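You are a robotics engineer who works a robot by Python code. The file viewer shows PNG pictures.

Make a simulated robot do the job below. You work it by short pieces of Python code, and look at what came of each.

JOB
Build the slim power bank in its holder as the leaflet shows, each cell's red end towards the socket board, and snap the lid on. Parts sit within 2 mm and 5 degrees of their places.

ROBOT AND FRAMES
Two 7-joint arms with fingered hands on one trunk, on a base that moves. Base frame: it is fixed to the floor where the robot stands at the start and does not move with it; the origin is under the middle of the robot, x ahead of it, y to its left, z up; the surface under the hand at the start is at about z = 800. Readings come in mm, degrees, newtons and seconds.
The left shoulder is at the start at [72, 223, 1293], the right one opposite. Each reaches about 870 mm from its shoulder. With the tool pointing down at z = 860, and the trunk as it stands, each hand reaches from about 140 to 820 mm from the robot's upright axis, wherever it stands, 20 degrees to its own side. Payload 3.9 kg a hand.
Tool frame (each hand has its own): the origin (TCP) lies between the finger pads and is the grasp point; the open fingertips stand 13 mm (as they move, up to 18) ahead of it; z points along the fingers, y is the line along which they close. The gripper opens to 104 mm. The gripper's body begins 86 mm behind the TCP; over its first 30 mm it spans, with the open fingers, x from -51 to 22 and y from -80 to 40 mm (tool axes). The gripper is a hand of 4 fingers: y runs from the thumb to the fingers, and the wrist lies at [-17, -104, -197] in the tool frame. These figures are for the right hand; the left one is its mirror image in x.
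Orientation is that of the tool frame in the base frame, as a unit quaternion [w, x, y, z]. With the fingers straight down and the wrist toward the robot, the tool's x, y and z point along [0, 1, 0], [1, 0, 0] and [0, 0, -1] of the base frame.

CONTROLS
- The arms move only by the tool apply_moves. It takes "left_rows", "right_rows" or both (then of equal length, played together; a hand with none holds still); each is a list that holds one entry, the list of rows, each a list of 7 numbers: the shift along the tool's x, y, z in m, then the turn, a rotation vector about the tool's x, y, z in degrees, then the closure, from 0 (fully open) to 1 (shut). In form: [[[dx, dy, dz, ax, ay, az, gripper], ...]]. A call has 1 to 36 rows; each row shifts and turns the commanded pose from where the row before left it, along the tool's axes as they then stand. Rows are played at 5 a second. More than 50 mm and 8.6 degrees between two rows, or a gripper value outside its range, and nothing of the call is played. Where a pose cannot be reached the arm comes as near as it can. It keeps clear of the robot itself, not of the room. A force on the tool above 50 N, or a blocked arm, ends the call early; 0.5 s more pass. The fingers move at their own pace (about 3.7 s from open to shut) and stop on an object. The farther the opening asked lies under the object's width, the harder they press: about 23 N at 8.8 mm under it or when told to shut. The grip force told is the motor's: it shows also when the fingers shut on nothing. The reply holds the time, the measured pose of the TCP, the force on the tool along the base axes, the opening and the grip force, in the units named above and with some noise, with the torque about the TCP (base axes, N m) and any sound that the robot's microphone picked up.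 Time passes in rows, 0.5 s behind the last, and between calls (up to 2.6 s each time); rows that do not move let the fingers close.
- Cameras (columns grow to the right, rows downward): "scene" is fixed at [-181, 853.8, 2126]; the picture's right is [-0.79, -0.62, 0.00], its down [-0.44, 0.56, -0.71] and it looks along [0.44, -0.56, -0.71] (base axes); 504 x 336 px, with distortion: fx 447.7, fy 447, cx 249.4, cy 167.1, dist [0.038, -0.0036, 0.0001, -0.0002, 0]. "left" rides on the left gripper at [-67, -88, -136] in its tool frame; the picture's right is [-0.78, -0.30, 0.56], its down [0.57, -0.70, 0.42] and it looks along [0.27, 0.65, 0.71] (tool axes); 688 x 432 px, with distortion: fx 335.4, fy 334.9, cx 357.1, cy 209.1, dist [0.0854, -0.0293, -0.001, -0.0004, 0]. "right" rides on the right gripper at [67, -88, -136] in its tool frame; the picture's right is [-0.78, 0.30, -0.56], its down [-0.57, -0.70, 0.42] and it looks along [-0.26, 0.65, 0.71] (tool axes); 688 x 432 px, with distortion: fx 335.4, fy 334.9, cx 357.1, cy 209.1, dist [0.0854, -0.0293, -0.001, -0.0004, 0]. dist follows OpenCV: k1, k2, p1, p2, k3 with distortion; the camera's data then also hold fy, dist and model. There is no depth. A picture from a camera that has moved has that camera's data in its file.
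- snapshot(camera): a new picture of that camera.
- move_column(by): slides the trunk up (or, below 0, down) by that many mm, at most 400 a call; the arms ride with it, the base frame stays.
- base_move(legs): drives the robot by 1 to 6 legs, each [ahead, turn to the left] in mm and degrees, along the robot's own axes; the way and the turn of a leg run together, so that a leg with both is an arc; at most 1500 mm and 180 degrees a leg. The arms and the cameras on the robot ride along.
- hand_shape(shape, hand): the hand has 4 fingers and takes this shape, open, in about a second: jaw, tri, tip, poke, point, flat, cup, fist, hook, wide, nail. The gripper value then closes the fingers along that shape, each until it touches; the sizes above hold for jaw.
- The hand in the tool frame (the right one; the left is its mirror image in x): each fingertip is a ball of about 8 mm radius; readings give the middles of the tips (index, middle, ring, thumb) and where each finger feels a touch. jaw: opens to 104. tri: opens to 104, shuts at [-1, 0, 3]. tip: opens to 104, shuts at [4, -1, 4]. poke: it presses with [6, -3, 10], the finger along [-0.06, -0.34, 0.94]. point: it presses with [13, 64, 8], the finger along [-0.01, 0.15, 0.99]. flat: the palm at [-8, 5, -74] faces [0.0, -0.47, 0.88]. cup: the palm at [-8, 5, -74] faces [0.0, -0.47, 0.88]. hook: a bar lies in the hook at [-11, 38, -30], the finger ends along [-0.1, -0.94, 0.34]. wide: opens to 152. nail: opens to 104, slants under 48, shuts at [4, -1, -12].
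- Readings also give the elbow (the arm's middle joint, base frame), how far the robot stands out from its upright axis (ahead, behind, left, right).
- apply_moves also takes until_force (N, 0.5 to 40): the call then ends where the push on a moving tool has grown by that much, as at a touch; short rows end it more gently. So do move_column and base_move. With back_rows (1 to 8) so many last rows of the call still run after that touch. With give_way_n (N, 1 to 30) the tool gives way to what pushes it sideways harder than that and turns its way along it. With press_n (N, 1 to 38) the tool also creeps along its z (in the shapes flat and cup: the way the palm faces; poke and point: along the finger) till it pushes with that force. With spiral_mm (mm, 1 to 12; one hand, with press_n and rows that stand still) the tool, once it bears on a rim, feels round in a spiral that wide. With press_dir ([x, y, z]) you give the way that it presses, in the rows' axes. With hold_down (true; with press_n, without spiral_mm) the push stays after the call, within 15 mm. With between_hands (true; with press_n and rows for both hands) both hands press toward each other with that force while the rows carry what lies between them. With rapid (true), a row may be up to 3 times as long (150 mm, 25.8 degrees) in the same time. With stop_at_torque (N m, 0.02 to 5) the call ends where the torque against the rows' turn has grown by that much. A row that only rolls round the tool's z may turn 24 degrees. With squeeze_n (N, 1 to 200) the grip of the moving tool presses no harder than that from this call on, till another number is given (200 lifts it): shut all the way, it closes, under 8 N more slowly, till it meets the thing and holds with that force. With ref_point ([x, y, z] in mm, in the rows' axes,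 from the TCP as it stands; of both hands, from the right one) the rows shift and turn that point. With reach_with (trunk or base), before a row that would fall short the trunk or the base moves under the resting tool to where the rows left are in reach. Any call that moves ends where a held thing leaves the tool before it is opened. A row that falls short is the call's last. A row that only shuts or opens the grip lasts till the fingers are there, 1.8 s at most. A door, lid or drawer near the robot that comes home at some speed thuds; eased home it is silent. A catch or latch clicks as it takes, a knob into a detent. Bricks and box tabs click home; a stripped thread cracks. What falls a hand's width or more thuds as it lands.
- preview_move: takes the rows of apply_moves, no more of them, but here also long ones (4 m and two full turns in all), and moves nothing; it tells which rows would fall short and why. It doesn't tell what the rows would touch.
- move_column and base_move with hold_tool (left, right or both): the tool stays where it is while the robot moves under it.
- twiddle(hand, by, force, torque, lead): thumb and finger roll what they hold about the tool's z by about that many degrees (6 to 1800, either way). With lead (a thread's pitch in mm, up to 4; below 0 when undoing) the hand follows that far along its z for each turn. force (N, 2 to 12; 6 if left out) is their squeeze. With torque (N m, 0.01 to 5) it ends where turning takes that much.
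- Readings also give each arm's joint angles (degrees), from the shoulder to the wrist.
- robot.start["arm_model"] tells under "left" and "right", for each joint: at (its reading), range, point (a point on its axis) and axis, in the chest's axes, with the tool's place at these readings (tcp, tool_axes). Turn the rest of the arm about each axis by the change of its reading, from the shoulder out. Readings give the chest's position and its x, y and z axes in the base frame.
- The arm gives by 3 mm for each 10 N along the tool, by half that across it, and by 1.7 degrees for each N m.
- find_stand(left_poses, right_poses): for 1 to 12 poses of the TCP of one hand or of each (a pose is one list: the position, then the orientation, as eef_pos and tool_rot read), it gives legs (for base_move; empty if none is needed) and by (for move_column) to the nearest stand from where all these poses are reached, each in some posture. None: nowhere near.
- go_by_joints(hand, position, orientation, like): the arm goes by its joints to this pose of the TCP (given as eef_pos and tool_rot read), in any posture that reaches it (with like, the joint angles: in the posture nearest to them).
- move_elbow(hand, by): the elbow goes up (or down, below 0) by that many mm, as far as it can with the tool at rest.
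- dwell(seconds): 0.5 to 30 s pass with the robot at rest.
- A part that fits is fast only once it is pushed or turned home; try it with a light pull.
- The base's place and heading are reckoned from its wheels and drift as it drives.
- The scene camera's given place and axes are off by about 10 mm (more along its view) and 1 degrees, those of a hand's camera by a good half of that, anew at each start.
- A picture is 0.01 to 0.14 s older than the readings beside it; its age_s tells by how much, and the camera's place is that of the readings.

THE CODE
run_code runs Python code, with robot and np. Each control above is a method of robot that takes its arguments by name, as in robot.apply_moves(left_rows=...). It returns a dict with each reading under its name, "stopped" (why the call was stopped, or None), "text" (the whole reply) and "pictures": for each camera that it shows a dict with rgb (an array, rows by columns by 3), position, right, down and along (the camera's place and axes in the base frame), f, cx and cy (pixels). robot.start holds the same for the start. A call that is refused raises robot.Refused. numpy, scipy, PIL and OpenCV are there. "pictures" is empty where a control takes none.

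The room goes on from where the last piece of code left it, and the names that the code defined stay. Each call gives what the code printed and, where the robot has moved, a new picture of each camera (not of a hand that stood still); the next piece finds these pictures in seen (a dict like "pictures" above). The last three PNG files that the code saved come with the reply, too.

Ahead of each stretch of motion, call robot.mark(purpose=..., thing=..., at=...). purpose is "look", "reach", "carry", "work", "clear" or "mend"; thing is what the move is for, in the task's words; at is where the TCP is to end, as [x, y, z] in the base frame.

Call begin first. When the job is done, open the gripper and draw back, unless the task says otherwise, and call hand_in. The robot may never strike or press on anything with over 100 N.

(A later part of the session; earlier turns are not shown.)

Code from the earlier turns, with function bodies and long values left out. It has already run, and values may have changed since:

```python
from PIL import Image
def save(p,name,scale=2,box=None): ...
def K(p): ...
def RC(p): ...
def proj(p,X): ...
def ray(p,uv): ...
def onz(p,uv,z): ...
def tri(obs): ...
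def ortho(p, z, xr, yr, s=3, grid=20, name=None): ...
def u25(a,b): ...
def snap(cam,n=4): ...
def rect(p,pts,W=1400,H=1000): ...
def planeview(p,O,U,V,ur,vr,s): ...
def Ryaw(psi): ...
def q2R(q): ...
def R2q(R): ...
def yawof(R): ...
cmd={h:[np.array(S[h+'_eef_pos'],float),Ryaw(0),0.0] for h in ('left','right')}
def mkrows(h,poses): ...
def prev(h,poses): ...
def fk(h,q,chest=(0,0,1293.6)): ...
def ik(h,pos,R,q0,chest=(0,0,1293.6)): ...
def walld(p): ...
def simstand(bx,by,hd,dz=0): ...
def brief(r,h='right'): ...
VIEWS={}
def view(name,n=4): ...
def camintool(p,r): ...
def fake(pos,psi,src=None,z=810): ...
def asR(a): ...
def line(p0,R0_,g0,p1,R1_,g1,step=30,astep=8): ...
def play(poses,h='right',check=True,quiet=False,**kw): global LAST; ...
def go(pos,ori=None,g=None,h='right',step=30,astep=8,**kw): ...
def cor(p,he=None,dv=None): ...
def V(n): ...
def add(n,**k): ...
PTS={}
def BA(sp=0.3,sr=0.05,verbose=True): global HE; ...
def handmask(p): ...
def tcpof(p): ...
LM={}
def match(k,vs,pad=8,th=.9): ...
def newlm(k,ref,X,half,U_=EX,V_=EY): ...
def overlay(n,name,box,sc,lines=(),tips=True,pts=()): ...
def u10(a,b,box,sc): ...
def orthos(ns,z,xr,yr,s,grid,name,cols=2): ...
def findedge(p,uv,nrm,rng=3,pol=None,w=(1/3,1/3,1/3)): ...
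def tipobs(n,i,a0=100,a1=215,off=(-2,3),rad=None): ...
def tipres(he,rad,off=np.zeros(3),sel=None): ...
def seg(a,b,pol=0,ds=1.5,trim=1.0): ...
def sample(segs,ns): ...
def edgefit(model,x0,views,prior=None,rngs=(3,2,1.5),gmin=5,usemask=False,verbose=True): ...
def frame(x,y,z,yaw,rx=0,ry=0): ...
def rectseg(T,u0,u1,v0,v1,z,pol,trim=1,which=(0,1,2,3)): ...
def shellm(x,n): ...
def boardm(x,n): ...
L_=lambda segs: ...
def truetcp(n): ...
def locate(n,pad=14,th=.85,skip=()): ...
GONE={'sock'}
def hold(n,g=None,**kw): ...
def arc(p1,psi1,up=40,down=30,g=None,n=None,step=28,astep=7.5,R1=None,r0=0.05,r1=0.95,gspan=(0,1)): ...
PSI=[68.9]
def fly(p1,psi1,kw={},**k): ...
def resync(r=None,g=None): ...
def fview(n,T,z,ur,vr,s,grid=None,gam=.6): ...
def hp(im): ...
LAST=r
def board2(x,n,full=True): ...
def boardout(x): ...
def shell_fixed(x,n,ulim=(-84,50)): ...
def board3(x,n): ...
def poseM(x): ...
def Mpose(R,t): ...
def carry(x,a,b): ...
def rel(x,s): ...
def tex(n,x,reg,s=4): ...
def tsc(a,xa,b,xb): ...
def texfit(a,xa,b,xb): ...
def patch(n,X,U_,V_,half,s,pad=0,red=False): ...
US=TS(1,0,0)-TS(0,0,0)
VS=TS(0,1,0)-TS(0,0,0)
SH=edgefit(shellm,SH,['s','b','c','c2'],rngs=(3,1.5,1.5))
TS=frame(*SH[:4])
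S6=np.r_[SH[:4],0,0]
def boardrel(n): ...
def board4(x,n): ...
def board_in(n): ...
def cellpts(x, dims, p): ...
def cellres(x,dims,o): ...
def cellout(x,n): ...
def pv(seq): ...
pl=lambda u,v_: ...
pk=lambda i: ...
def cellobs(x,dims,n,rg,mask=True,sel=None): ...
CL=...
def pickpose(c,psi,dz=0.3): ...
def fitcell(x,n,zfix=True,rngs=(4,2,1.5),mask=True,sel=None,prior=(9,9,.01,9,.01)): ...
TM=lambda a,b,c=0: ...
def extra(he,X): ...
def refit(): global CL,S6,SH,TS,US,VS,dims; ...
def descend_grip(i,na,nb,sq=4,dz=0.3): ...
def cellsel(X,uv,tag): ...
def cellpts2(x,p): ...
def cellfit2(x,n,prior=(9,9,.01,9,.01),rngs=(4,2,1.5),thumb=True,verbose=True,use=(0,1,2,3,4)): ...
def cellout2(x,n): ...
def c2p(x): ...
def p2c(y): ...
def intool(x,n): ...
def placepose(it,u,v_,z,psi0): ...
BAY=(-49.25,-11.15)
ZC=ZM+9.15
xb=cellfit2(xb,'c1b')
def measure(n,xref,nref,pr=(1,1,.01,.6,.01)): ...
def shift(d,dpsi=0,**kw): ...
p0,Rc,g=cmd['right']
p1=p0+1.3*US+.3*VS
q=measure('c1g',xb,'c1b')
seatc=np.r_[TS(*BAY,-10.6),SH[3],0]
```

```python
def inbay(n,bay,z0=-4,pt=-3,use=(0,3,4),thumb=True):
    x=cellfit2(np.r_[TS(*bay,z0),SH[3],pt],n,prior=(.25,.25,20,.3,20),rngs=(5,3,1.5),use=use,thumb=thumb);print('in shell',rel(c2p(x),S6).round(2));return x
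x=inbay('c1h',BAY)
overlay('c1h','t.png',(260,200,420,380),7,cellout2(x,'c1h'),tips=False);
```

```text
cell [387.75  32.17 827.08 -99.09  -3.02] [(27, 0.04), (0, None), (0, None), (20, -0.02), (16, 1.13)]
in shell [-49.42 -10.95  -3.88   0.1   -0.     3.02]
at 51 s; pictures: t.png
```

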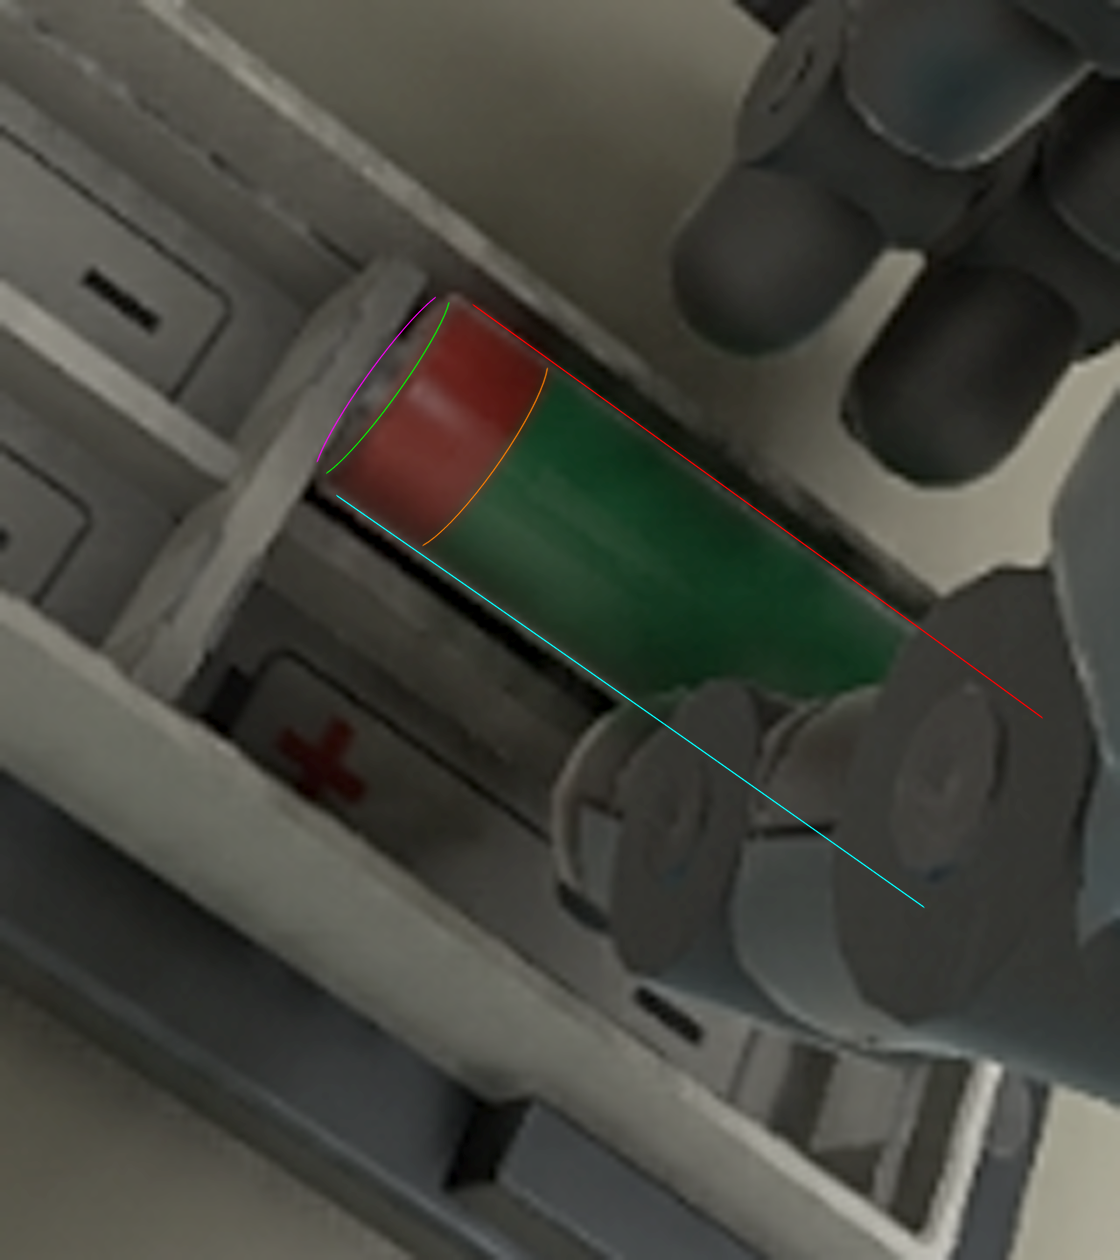

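```python
def thumb_press(n,u,v_,ztop,lift=8,F=15,depth=20):
    T,R=truetcp(n);p0,Rc,g=cmd['right'];th=np.array([0,LAST['right_fingertips'][3][1],2.9])
    Pt=p0+(TS(u,v_,ztop+8.4+2)-R@th-T);dxy=(Pt-p0)*[1,1,0];zt=max(Pt[2]+2,p0[2]+3)
    robot.mark(purpose='work',thing='cell (press home)',at=(TS(u,v_,7)-R@th).tolist())
    W=lambda f,z:(np.r_[(p0+dxy*f)[:2],z],Rc,g)
    play([W(0.03,zt-1),W(.4,zt+.5),W(.85,zt),W(1,Pt[2])],quiet=True)
    r=play([(Pt-[0,0,2*i],Rc,g) for i in range(1,int(depth/2)+1)],until_force=F)
    if r['stopped']: resync()
    return r
r=thumb_press('c1h',-53,-11.15,5.5)
view('c1i');T,R=locate('c1i',th=.8);print('thumb in shell',rel(np.r_[T+R@LAST['right_fingertips'][3],0,0,0],S6)[:3].round(1))
overlay('c1i','t.png',(240,230,400,410),7,cellout2(seatc,'c1i'),tips=False);
```

```text
t: 54.8
right_eef_pos: [373.5, 36.2, 837.1]
right_tool_rot: [0.006, -0.674, 0.739, -0.007]
right_wrist_force: [2.2, 0.1, 3.4]
right_ft_torque: [0.0, -0.11, -0.01]
right_width: 27.0
right_gripper_force: 0.1
right_shape: tri
right_fingertips: [[8.6, 22.1, 4.2], [-11.2, 21.8, 4.2], [-29.7, -7.0, -53.9], [-0.1, -22.5, 3.5]]
right_touch: [-, -, -, [-0.3, -19.5, 9.2]]
right_joint angles: [35.7, 37.4, -63.9, 107.2, 81.9, -98.9, -107.4]
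right_elbow: [269.4, -235.4, 1108.8]
right joints allow a turn about the tool's z of: [190.0, -150.0]
robot x, y, heading: [34.5, 141.0, -3.9]
chest position: [35.1, 141.2, 1292.8]
heard: snap
stopped in row 10 (right hand): the force on the tool changed by as much as was asked; the commanded pose now lies on the row's line, as far along as the tool got
c1i ['p1', 'p3', 'p4', 's2', 'n3', 'n4'] res [0.2 0.  0.1 2.4 0.3 0.3] DV [-0.02  0.08  0.05] [-0.2  -1.04 -1.35]
  tcp [373.41  37.34 837.72] yaw 174.68 z [ 0.0181 -0.0036 -0.9998] minus cmd [-0.09  1.14  0.62]
thumb in shell [-53.8  -3.4   3.7]
at 55 s; pictures: scene, right, t.png
```

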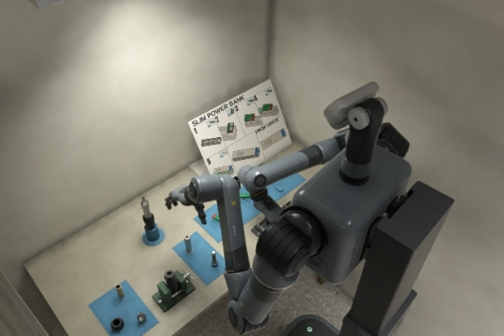

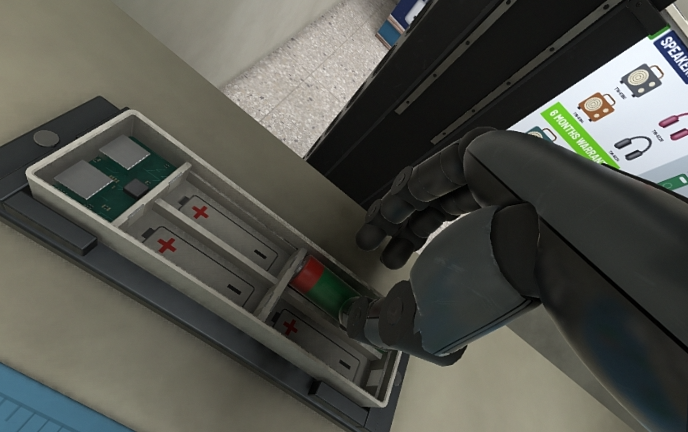

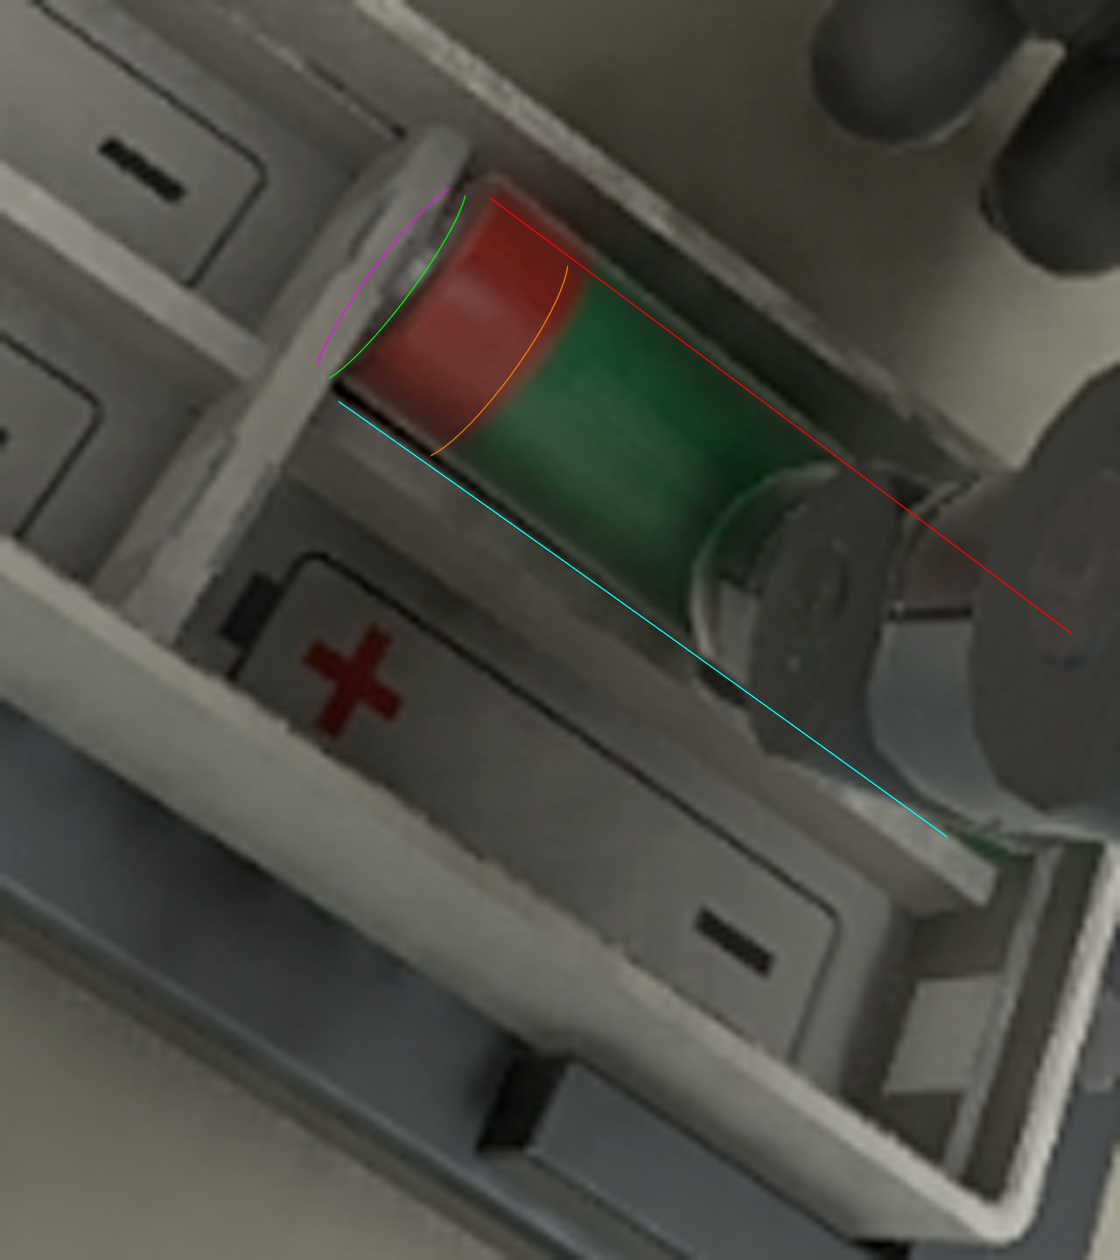

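```python
SHL={k:rel(np.r_[PTS[k],0,0,0],S6)[:3] for k in ('p1','p2','p3','p4','n1','n2','n3','n4')}
def shellsegs(x,far=True,near=True,ribs=(0,1)):
    T=frame(*x[:6]);L,W,w,uc1,zc,uc2,zr,tc1,tc2,tr=SH[4:]
    s=rectseg(T,-L,L,-W,W,0,1,4)+rectseg(T,-L+w,L-w,-W+w,W-w,0,-1,3)
    s+=[seg(T(uc1+tc1,-17,zc),T(uc1+tc1,17,zc),1)]
    if near: s+=[seg(T(uc1,6,zc),T(uc1,-6,zc),1,trim=.3),seg(T(uc2+tc2,-6,zc),T(uc2+tc2,6,zc),1,trim=.3)]
    for i in ribs:
        a,b=((-75,-22),(-3,48))[i];s+=rectseg(T,a,b,-tr,tr,zr,1,1,(0,2))
    return s
for n in ('c1d','c1h','c1i'):
    Sx=edgefit(lambda x,n:shellsegs(x,ribs=(1,)),S6,[n],prior=[2,2,.3,.5,.05,.05],usemask=True,gmin=3,verbose=False);print(n,rel(Sx,S6).round(2))
x=inbay('c1i',BAY,-8,0)
overlay('c1i','t.png',(140,150,400,420),6,cellout2(x,'c1i')+L_(shellsegs(S6)),tips=False);
```

```text
c1d [-0.04 -0.19 -0.35 -0.07 -0.03  0.02]
c1h [-0.05 -0.03 -0.16 -0.14 -0.03  0.01]
c1i [ 0.01 -0.06  0.03 -0.08 -0.01 -0.  ]
cell [387.64  31.95 822.55 -99.1    2.9 ] [(17, 0.11), (0, None), (0, None), (20, 0.03), (22, 0.43)]
in shell [-49.18 -11.02  -8.41   0.09   0.    -2.9 ]
at 55 s; pictures: t.png
```

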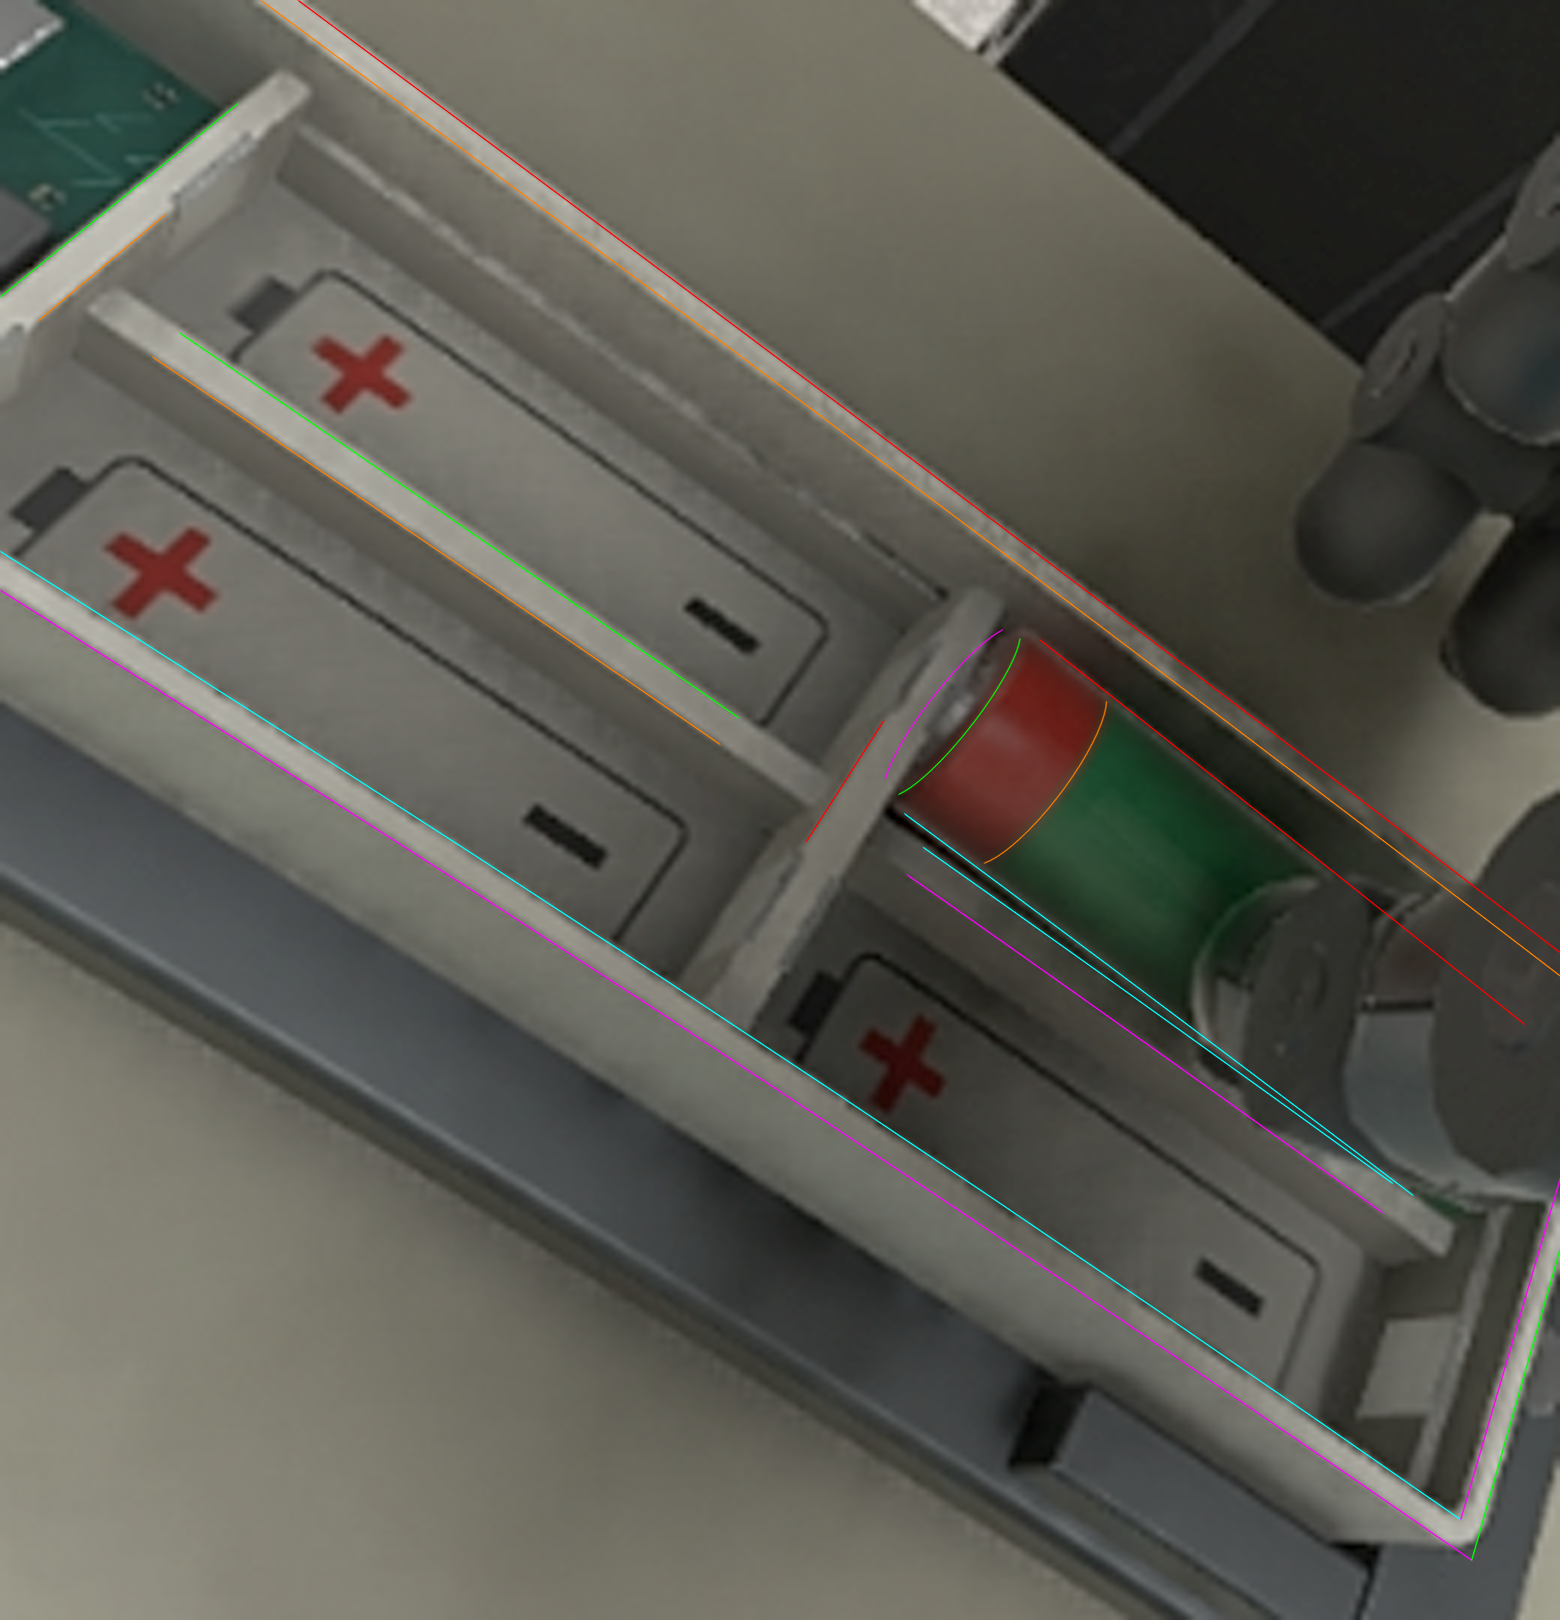

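```python
def thumb_over(n,u,v_,ztop,psi=None,gap=2):
    T,R=truetcp(n);p0,Rc,g=cmd['right'];th=np.array([0,LAST['right_fingertips'][3][1],2.9]);Rc=Ryaw(PSI[0])
    Pt=p0+(TS(u,v_,ztop+8.4+gap)-Rc@th-T);dxy=(Pt-p0)*[1,1,0];zt=max(Pt[2]+2,p0[2]+3)
    W=lambda f,z:(np.r_[(p0+dxy*f)[:2],z],Rc,g)
    robot.mark(purpose='work',thing='cell (press home)',at=(TS(u,v_,7)-Rc@th).tolist())
    play([W(0.03,zt-1),W(.4,zt+.5),W(.85,zt),W(1,Pt[2]),W(1,Pt[2])],quiet=True)
def thumbpos(n):
    T,R=truetcp(n);q=rel(np.r_[T+R@LAST['right_fingertips'][3],0,0,0],S6)[:3];print('thumb in shell',q.round(1));return q
NOTSHELL=[k for k in LM if k[0] not in 'pn']
thumb_over('c1i',-29,-11.5,2.5);view('c1j');locate('c1j',th=.8,skip=NOTSHELL);thumbpos('c1j')
save((255*(VIEWS['c1j']['rgb']/255.)**.7).astype(np.uint8),'t.png',6,(260,200,480,432))
```

```text
c1j ['p3', 'p4', 'n3', 'n4'] res [0.1 0.1 0.1 0.4] DV [-0.06  0.04 -0.02] [-0.55 -0.7  -0.16]
  tcp [360.66  14.86 845.91] yaw 174.76 z [-0.0088 -0.0007 -1.    ] minus cmd [-0.96  1.83 -0.22]
thumb in shell [-29.8 -12.   11.6]
at 56 s; pictures: scene, right, t.png
```

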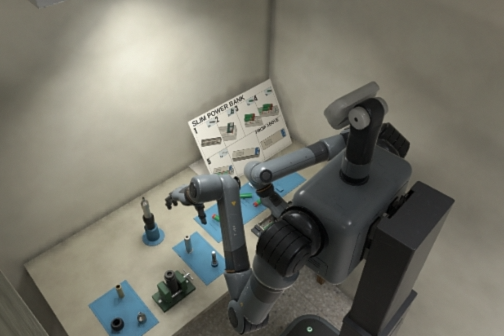

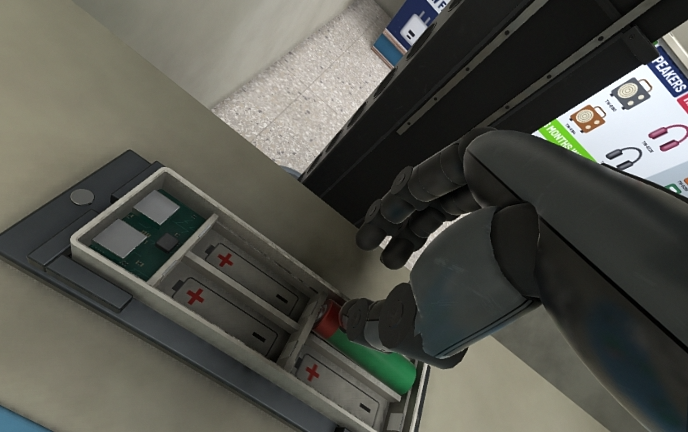

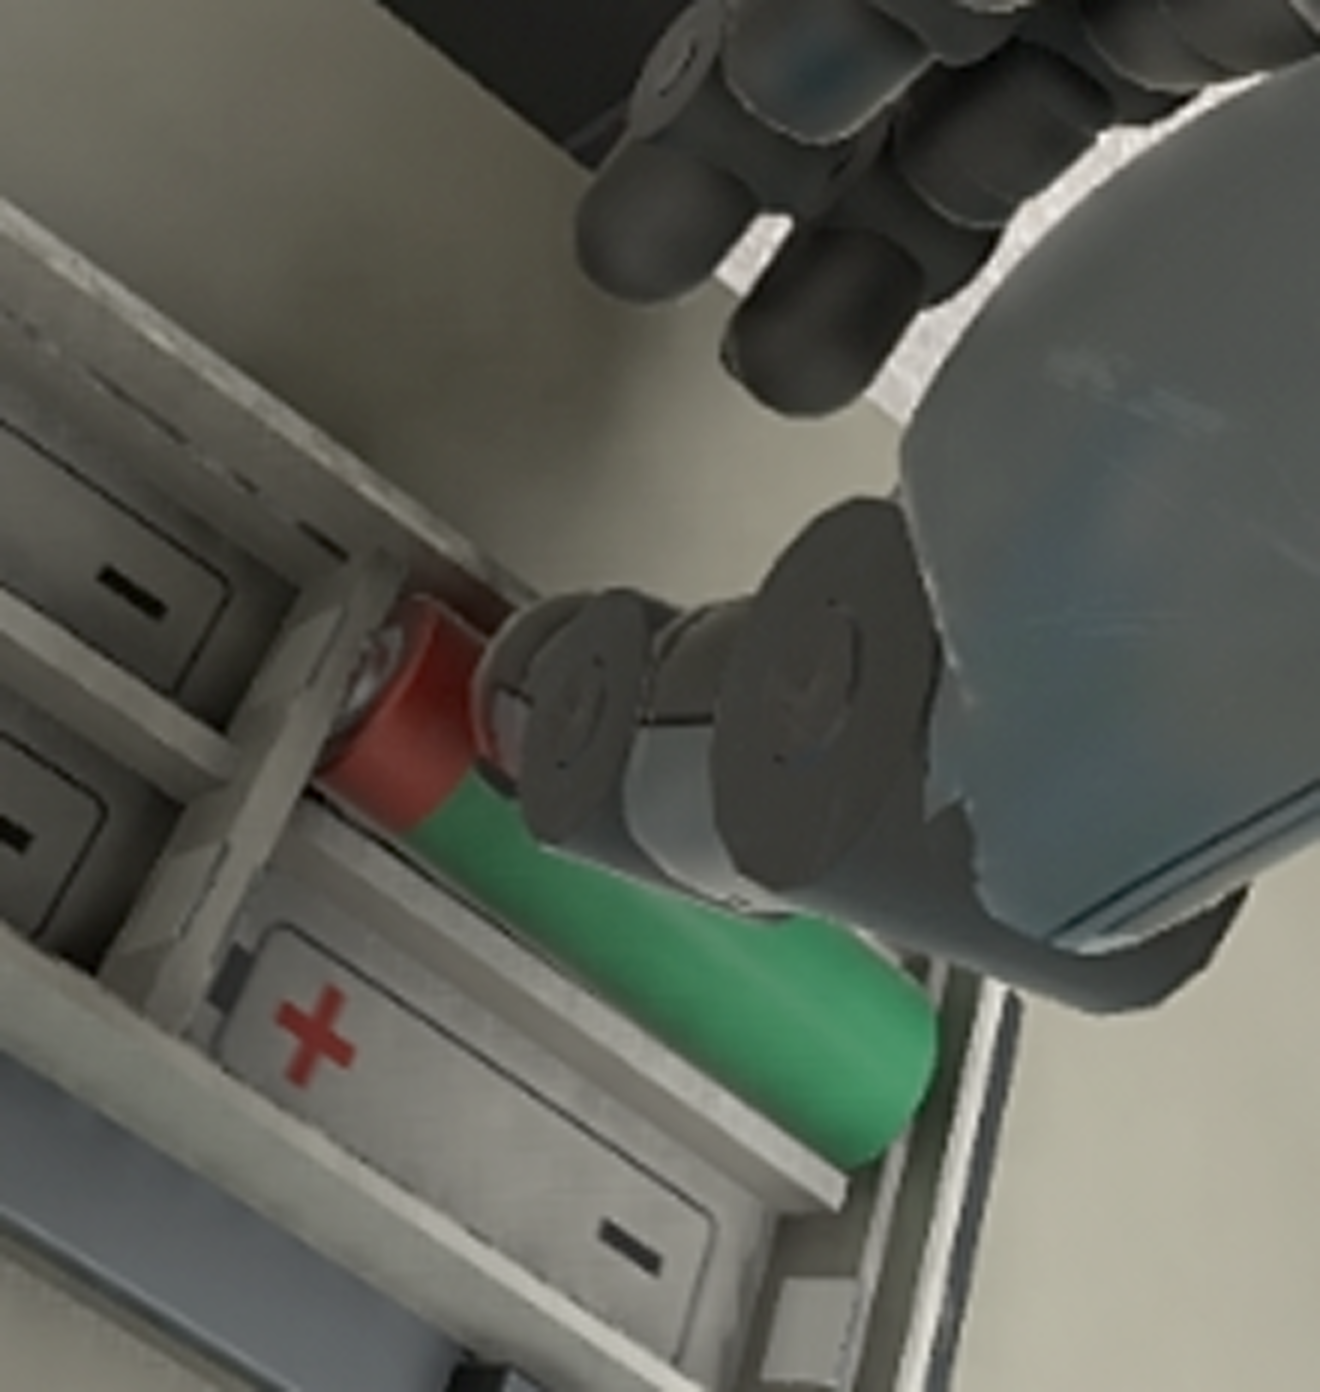

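```python
def press(F=15,depth=14,st=1.5,d=(0,0)):
    p0,Rc,g=cmd['right'];p0=p0+d[0]*US+d[1]*VS
    r=play([(p0-[0,0,st*i],Rc,g) for i in range(1,int(depth/st)+1)],until_force=F)
    if r['stopped']: cmd['right'][0]=np.r_[p0[:2],r['right_eef_pos'][2]]
    return r
press();view('c1k');locate('c1k',th=.8,skip=NOTSHELL);thumbpos('c1k')
Image.fromarray(np.hstack([overlay(n,None,(280,270,430,420),6,cellout2(seatc,n),tips=False) for n in ('c1j','c1k')])).save('t.png')
```

```text
t: 58.3
right_eef_pos: [360.7, 12.0, 840.4]
right_tool_rot: [0.005, -0.674, 0.739, -0.005]
right_wrist_force: [0.9, -0.2, 2.9]
right_ft_torque: [0.01, -0.09, -0.03]
right_width: 27.8
right_gripper_force: 0.0
right_shape: tri
right_fingertips: [[8.6, 22.1, 4.2], [-11.2, 21.8, 4.2], [-29.7, -7.0, -53.9], [-0.2, -23.0, 3.2]]
right_touch: [-, -, -, [-6.4, -25.0, 11.6]]
right_joint angles: [33.7, 41.8, -62.9, 110.9, 82.5, -98.8, -108.5]
right_elbow: [257.0, -252.5, 1113.8]
right joints allow a turn about the tool's z of: [190.0, -150.0]
robot x, y, heading: [34.5, 141.0, -3.9]
chest position: [34.5, 141.3, 1292.8]
stopped in row 9 (right hand): the force on the tool changed by as much as was asked; the commanded pose now lies on the row's line, as far along as the tool got
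c1k ['p3', 'p4', 'n3', 'n4'] res [0.1 0.2 0.  0.5] DV [-0.01  0.06  0.01] [ 0.05 -0.52 -0.55]
  tcp [363.12  14.11 840.85] yaw 174.55 z [ 0.0136  0.0013 -0.9999] minus cmd [1.49 1.08 0.45]
thumb in shell [-29.4  -9.4   7. ]
at 58 s; pictures: scene, right, t.png
```

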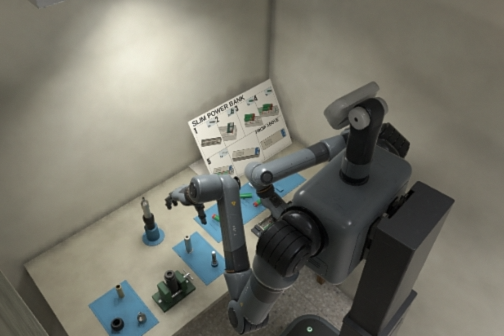

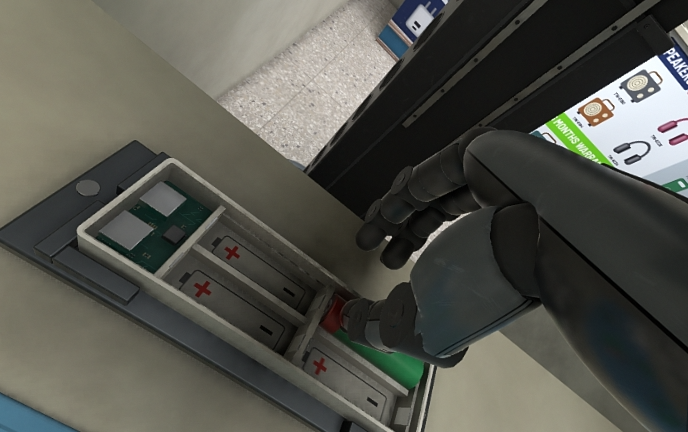

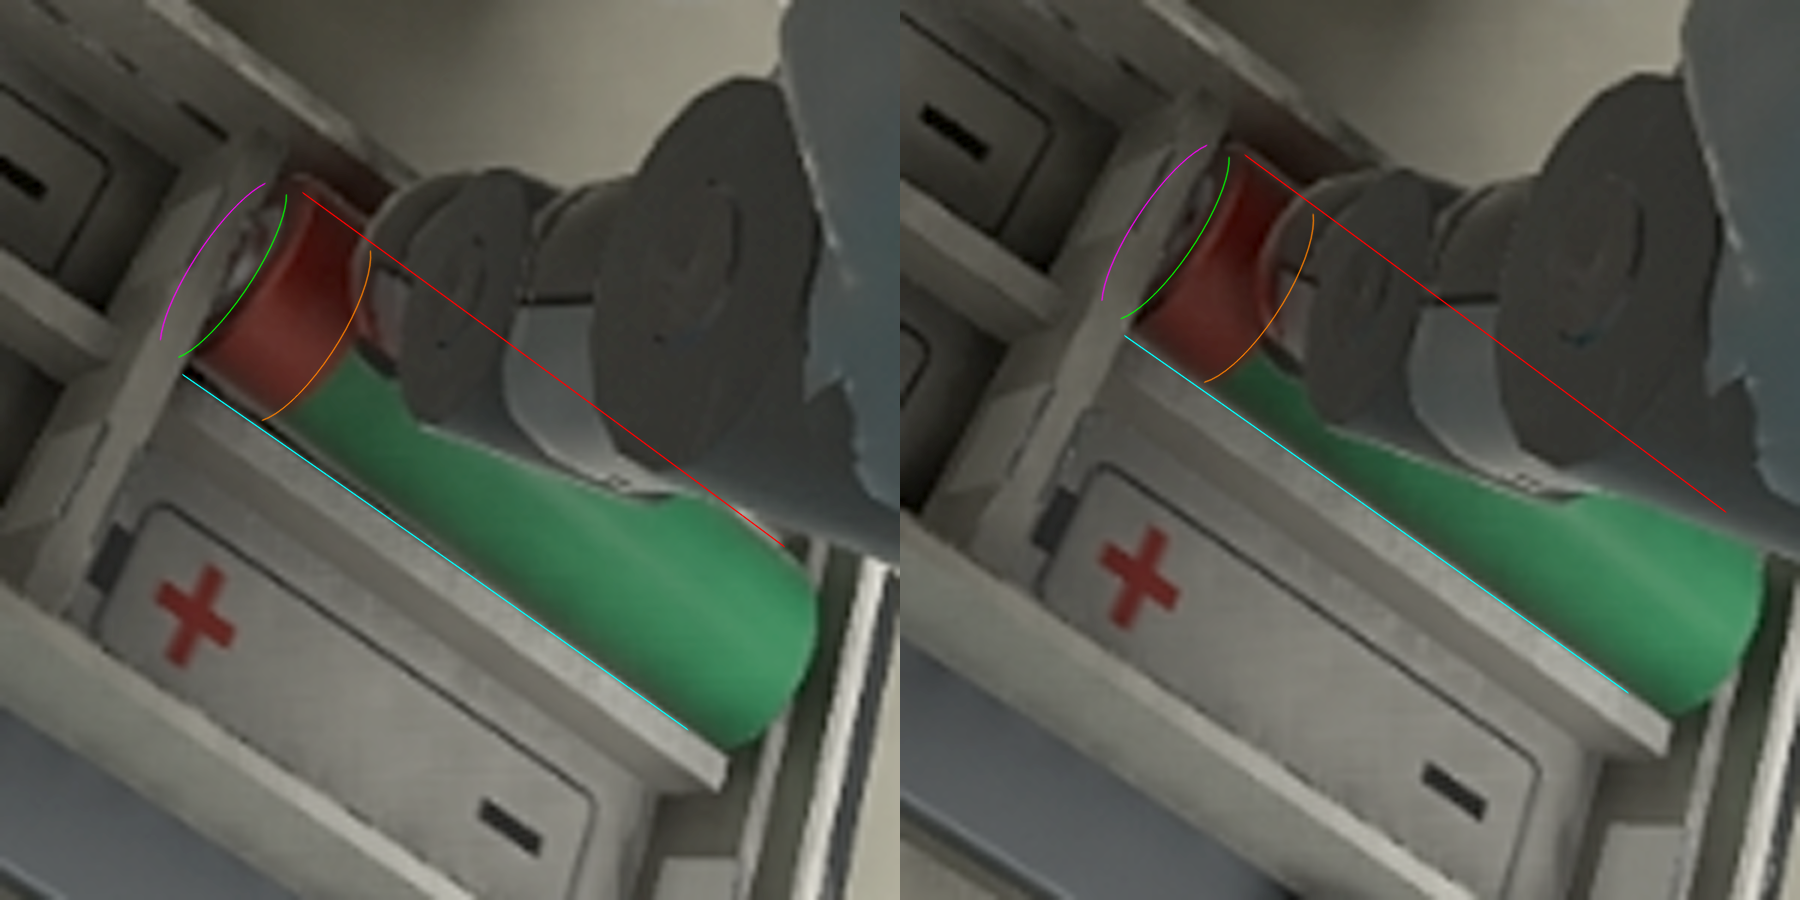

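```python
def pickpose(c,psi,dz=0.3):
    return np.r_[c[:2],ZC+dz]-Ryaw(psi)@np.array([-1,-.4,3.4])
GONE|={'p2','n2'}
SHELLLM=[k for k in LM if k[0] in 'pn']
psi=CL[2][3]+90;Pg=pickpose(CL[2],psi,2.3);print(psi,Pg)
robot.mark(purpose='reach',thing='second cell',at=Pg.tolist())
ps=arc(Pg+[0,0,15],psi,up=45,down=50,g=0.70,r0=.1,step=30);play(ps+ps[-1:]);PSI[0]=psi
view('c2a');locate('c2a',pad=8,th=.8,skip=SHELLLM)
x=cellfit2(np.r_[CL[2][:2],ZC,CL[2][3:]],'c2a',use=(0,1,2,4));print(CL[2])
overlay('c2a','t.png',(270,170,450,380),6,cellout2(np.r_[CL[2][:2],ZC,CL[2][3:]],'c2a'));
```

```text
133.13050230082342 [560.95318114 -24.2822482  817.21218892]
t: 61.4
right_eef_pos: [560.6, -25.6, 832.7]
right_tool_rot: [0.002, -0.368, 0.93, 0.001]
right_wrist_force: [1.1, -0.4, 0.0]
right_ft_torque: [0.0, 0.01, -0.01]
right_width: 29.8
right_gripper_force: 0.0
right_shape: tri
right_fingertips: [[8.8, 22.8, 4.0], [-10.5, 22.6, 3.6], [-29.7, -7.0, -53.9], [-0.1, -24.3, 3.5]]
right_joint angles: [46.5, 28.6, -49.1, 62.4, 89.7, -90.9, -106.1]
right_elbow: [321.7, -191.4, 1131.8]
right joints allow a turn about the tool's z of: [200.0, -90.0]
robot x, y, heading: [34.6, 141.0, -3.9]
chest position: [34.8, 141.2, 1292.9]
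c2a ['lid1', 'R180', 'R208', 'R236', 'R264'] res [0.1 0.  0.  0.1 0.2] DV [0.02 0.06 0.04] [ 0.22 -0.57 -0.26]
  tcp [562.63 -23.33 832.13] yaw 133.09 z [ 0.004   0.0013 -1.    ] minus cmd [ 1.68  0.95 -0.08]
cell [562.66 -23.28 811.51  42.1   -0.  ] [(15, 0.9), (20, 0.0), (16, 0.01), (0, None), (28, 0.21)]
[561.95644452 -23.89050518 811.66134293  43.1305023    0.        ]
at 61 s; pictures: scene, right, t.png
```

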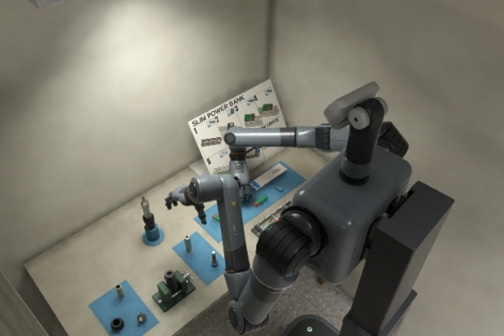

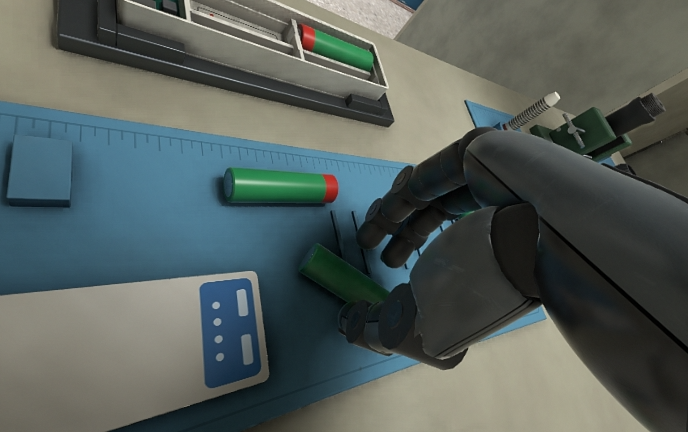

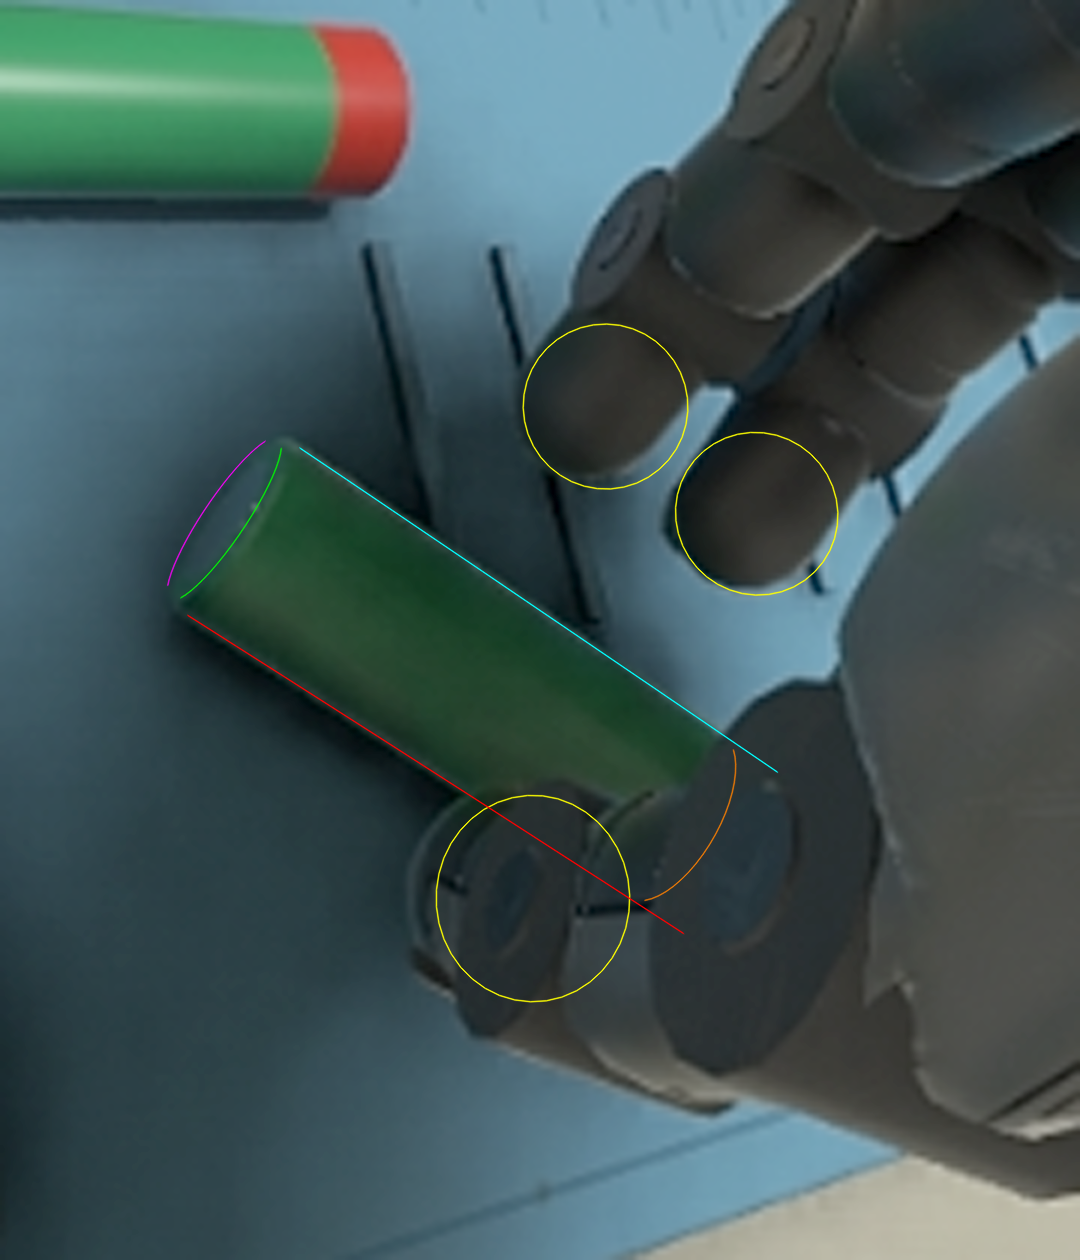

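```python
def descend_grip(i,na,nb,sq=4,dz=2.3):
    T,R=truetcp(na);Pg=pickpose(CL[i],PSI[0],dz);d=Pg-T;p0,Rc,g=cmd['right']
    play([(p0+d*[f,f,fz],Rc,g) for f,fz in ((.7,.4),(1,.8),(1,1))],quiet=True);view(nb+'0',2);T,R=locate(nb+'0',pad=7,th=.8,skip=SHELLLM);print('off',(T-Pg).round(2),LAST['right_wrist_force'])
    if abs(T-Pg)[2]>1.3: return False
    hold(1,1.0,squeeze_n=sq);view(nb);locate(nb,pad=7,th=.8,skip=SHELLLM);return True
ok=descend_grip(2,'c2a','c2b')
if ok:
    xb=cellfit2(np.r_[CL[2][:2],ZC,CL[2][3:]],'c2b',use=(0,1,2,4));print(intool(xb,'c2b'))
    overlay('c2b','t.png',(270,200,420,350),6,cellout2(xb,'c2b'),tips=False);
def rimonly(x,n):
    T=frame(*x[:6]);L,W,w=SH[4:7];return rectseg(T,-L,L,-W,W,0,1,4,(0,2,3))+rectseg(T,-L+w,L-w,-W+w,W-w,0,-1,3,(2,3))
Sx=edgefit(rimonly,S6,['c2a'],prior=[2,2,.01,.5,.01,.01],gmin=3,verbose=False);print(rel(Sx,S6).round(2))
sc=np.r_[frame(*Sx)(*BAY,-10.6),Sx[3],0]
overlay('c2a','t2.png',(275,0,400,110),10,cellout2(sc,'c2a')+L_(rimonly(Sx,'')),tips=False);
```

```text
c2b0 ['lid1', 'R180', 'R208', 'R236', 'R264'] res [0.2 0.1 0.1 0.1 0.2] DV [0.03 0.03 0.05] [ 0.24  0.27 -0.25]
  tcp [559.92 -24.14 817.98] yaw 133.11 z [ 0.0033  0.0024 -1.    ] minus cmd [0.65 1.09 0.68]
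off [-1.03  0.14  0.77] [-0.3, 0.5, 0.3]
t: 63.8
right_eef_pos: [558.3, -25.6, 817.3]
right_tool_rot: [0.002, -0.369, 0.93, 0.0]
right_wrist_force: [0.2, -1.2, 0.2]
right_mean force: [-0.3, 0.23, 0.62]
right_ft_torque: [-0.05, 0.01, -0.02]
right_width: 11.8
right_gripper_force: 4.0
right_shape: tri
right_fingertips: [[8.2, 12.1, 5.1], [-10.8, 14.0, 3.3], [-30.3, -6.3, -57.6], [0.0, -18.7, 2.9]]
right_touch: [[8.5, 7.4, 4.8], [-11.0, 7.0, 5.7], -, [-0.4, -11.6, 4.9]]
right_joint angles: [46.1, 27.6, -49.5, 60.4, 89.1, -89.9, -107.7]
right_elbow: [319.7, -181.1, 1129.3]
right joints allow a turn about the tool's z of: [200.0, -90.0]
robot x, y, heading: [34.6, 141.0, -3.9]
chest position: [34.7, 141.2, 1292.9]
c2b ['lid1', 'R180', 'R208', 'R236', 'R264'] res [0.2 0.1 0.1 0.1 0.2] DV [0.02 0.03 0.05] [ 0.24  0.32 -0.22]
  tcp [559.96 -24.46 818.25] yaw 133.09 z [ 0.0041  0.0019 -1.    ] minus cmd [0.69 0.77 0.95]
cell [563.4  -23.51 811.51  44.07  -0.  ] [(11, 0.96), (18, 0.27), (15, -0.12), (0, None), (24, 0.07)]
[-3.133 -1.652  6.752 -1.     0.017  0.004]
[-0.59 -0.76  0.   -0.01 -0.    0.  ]
at 64 s; pictures: scene, right, t.png, t2.png
```

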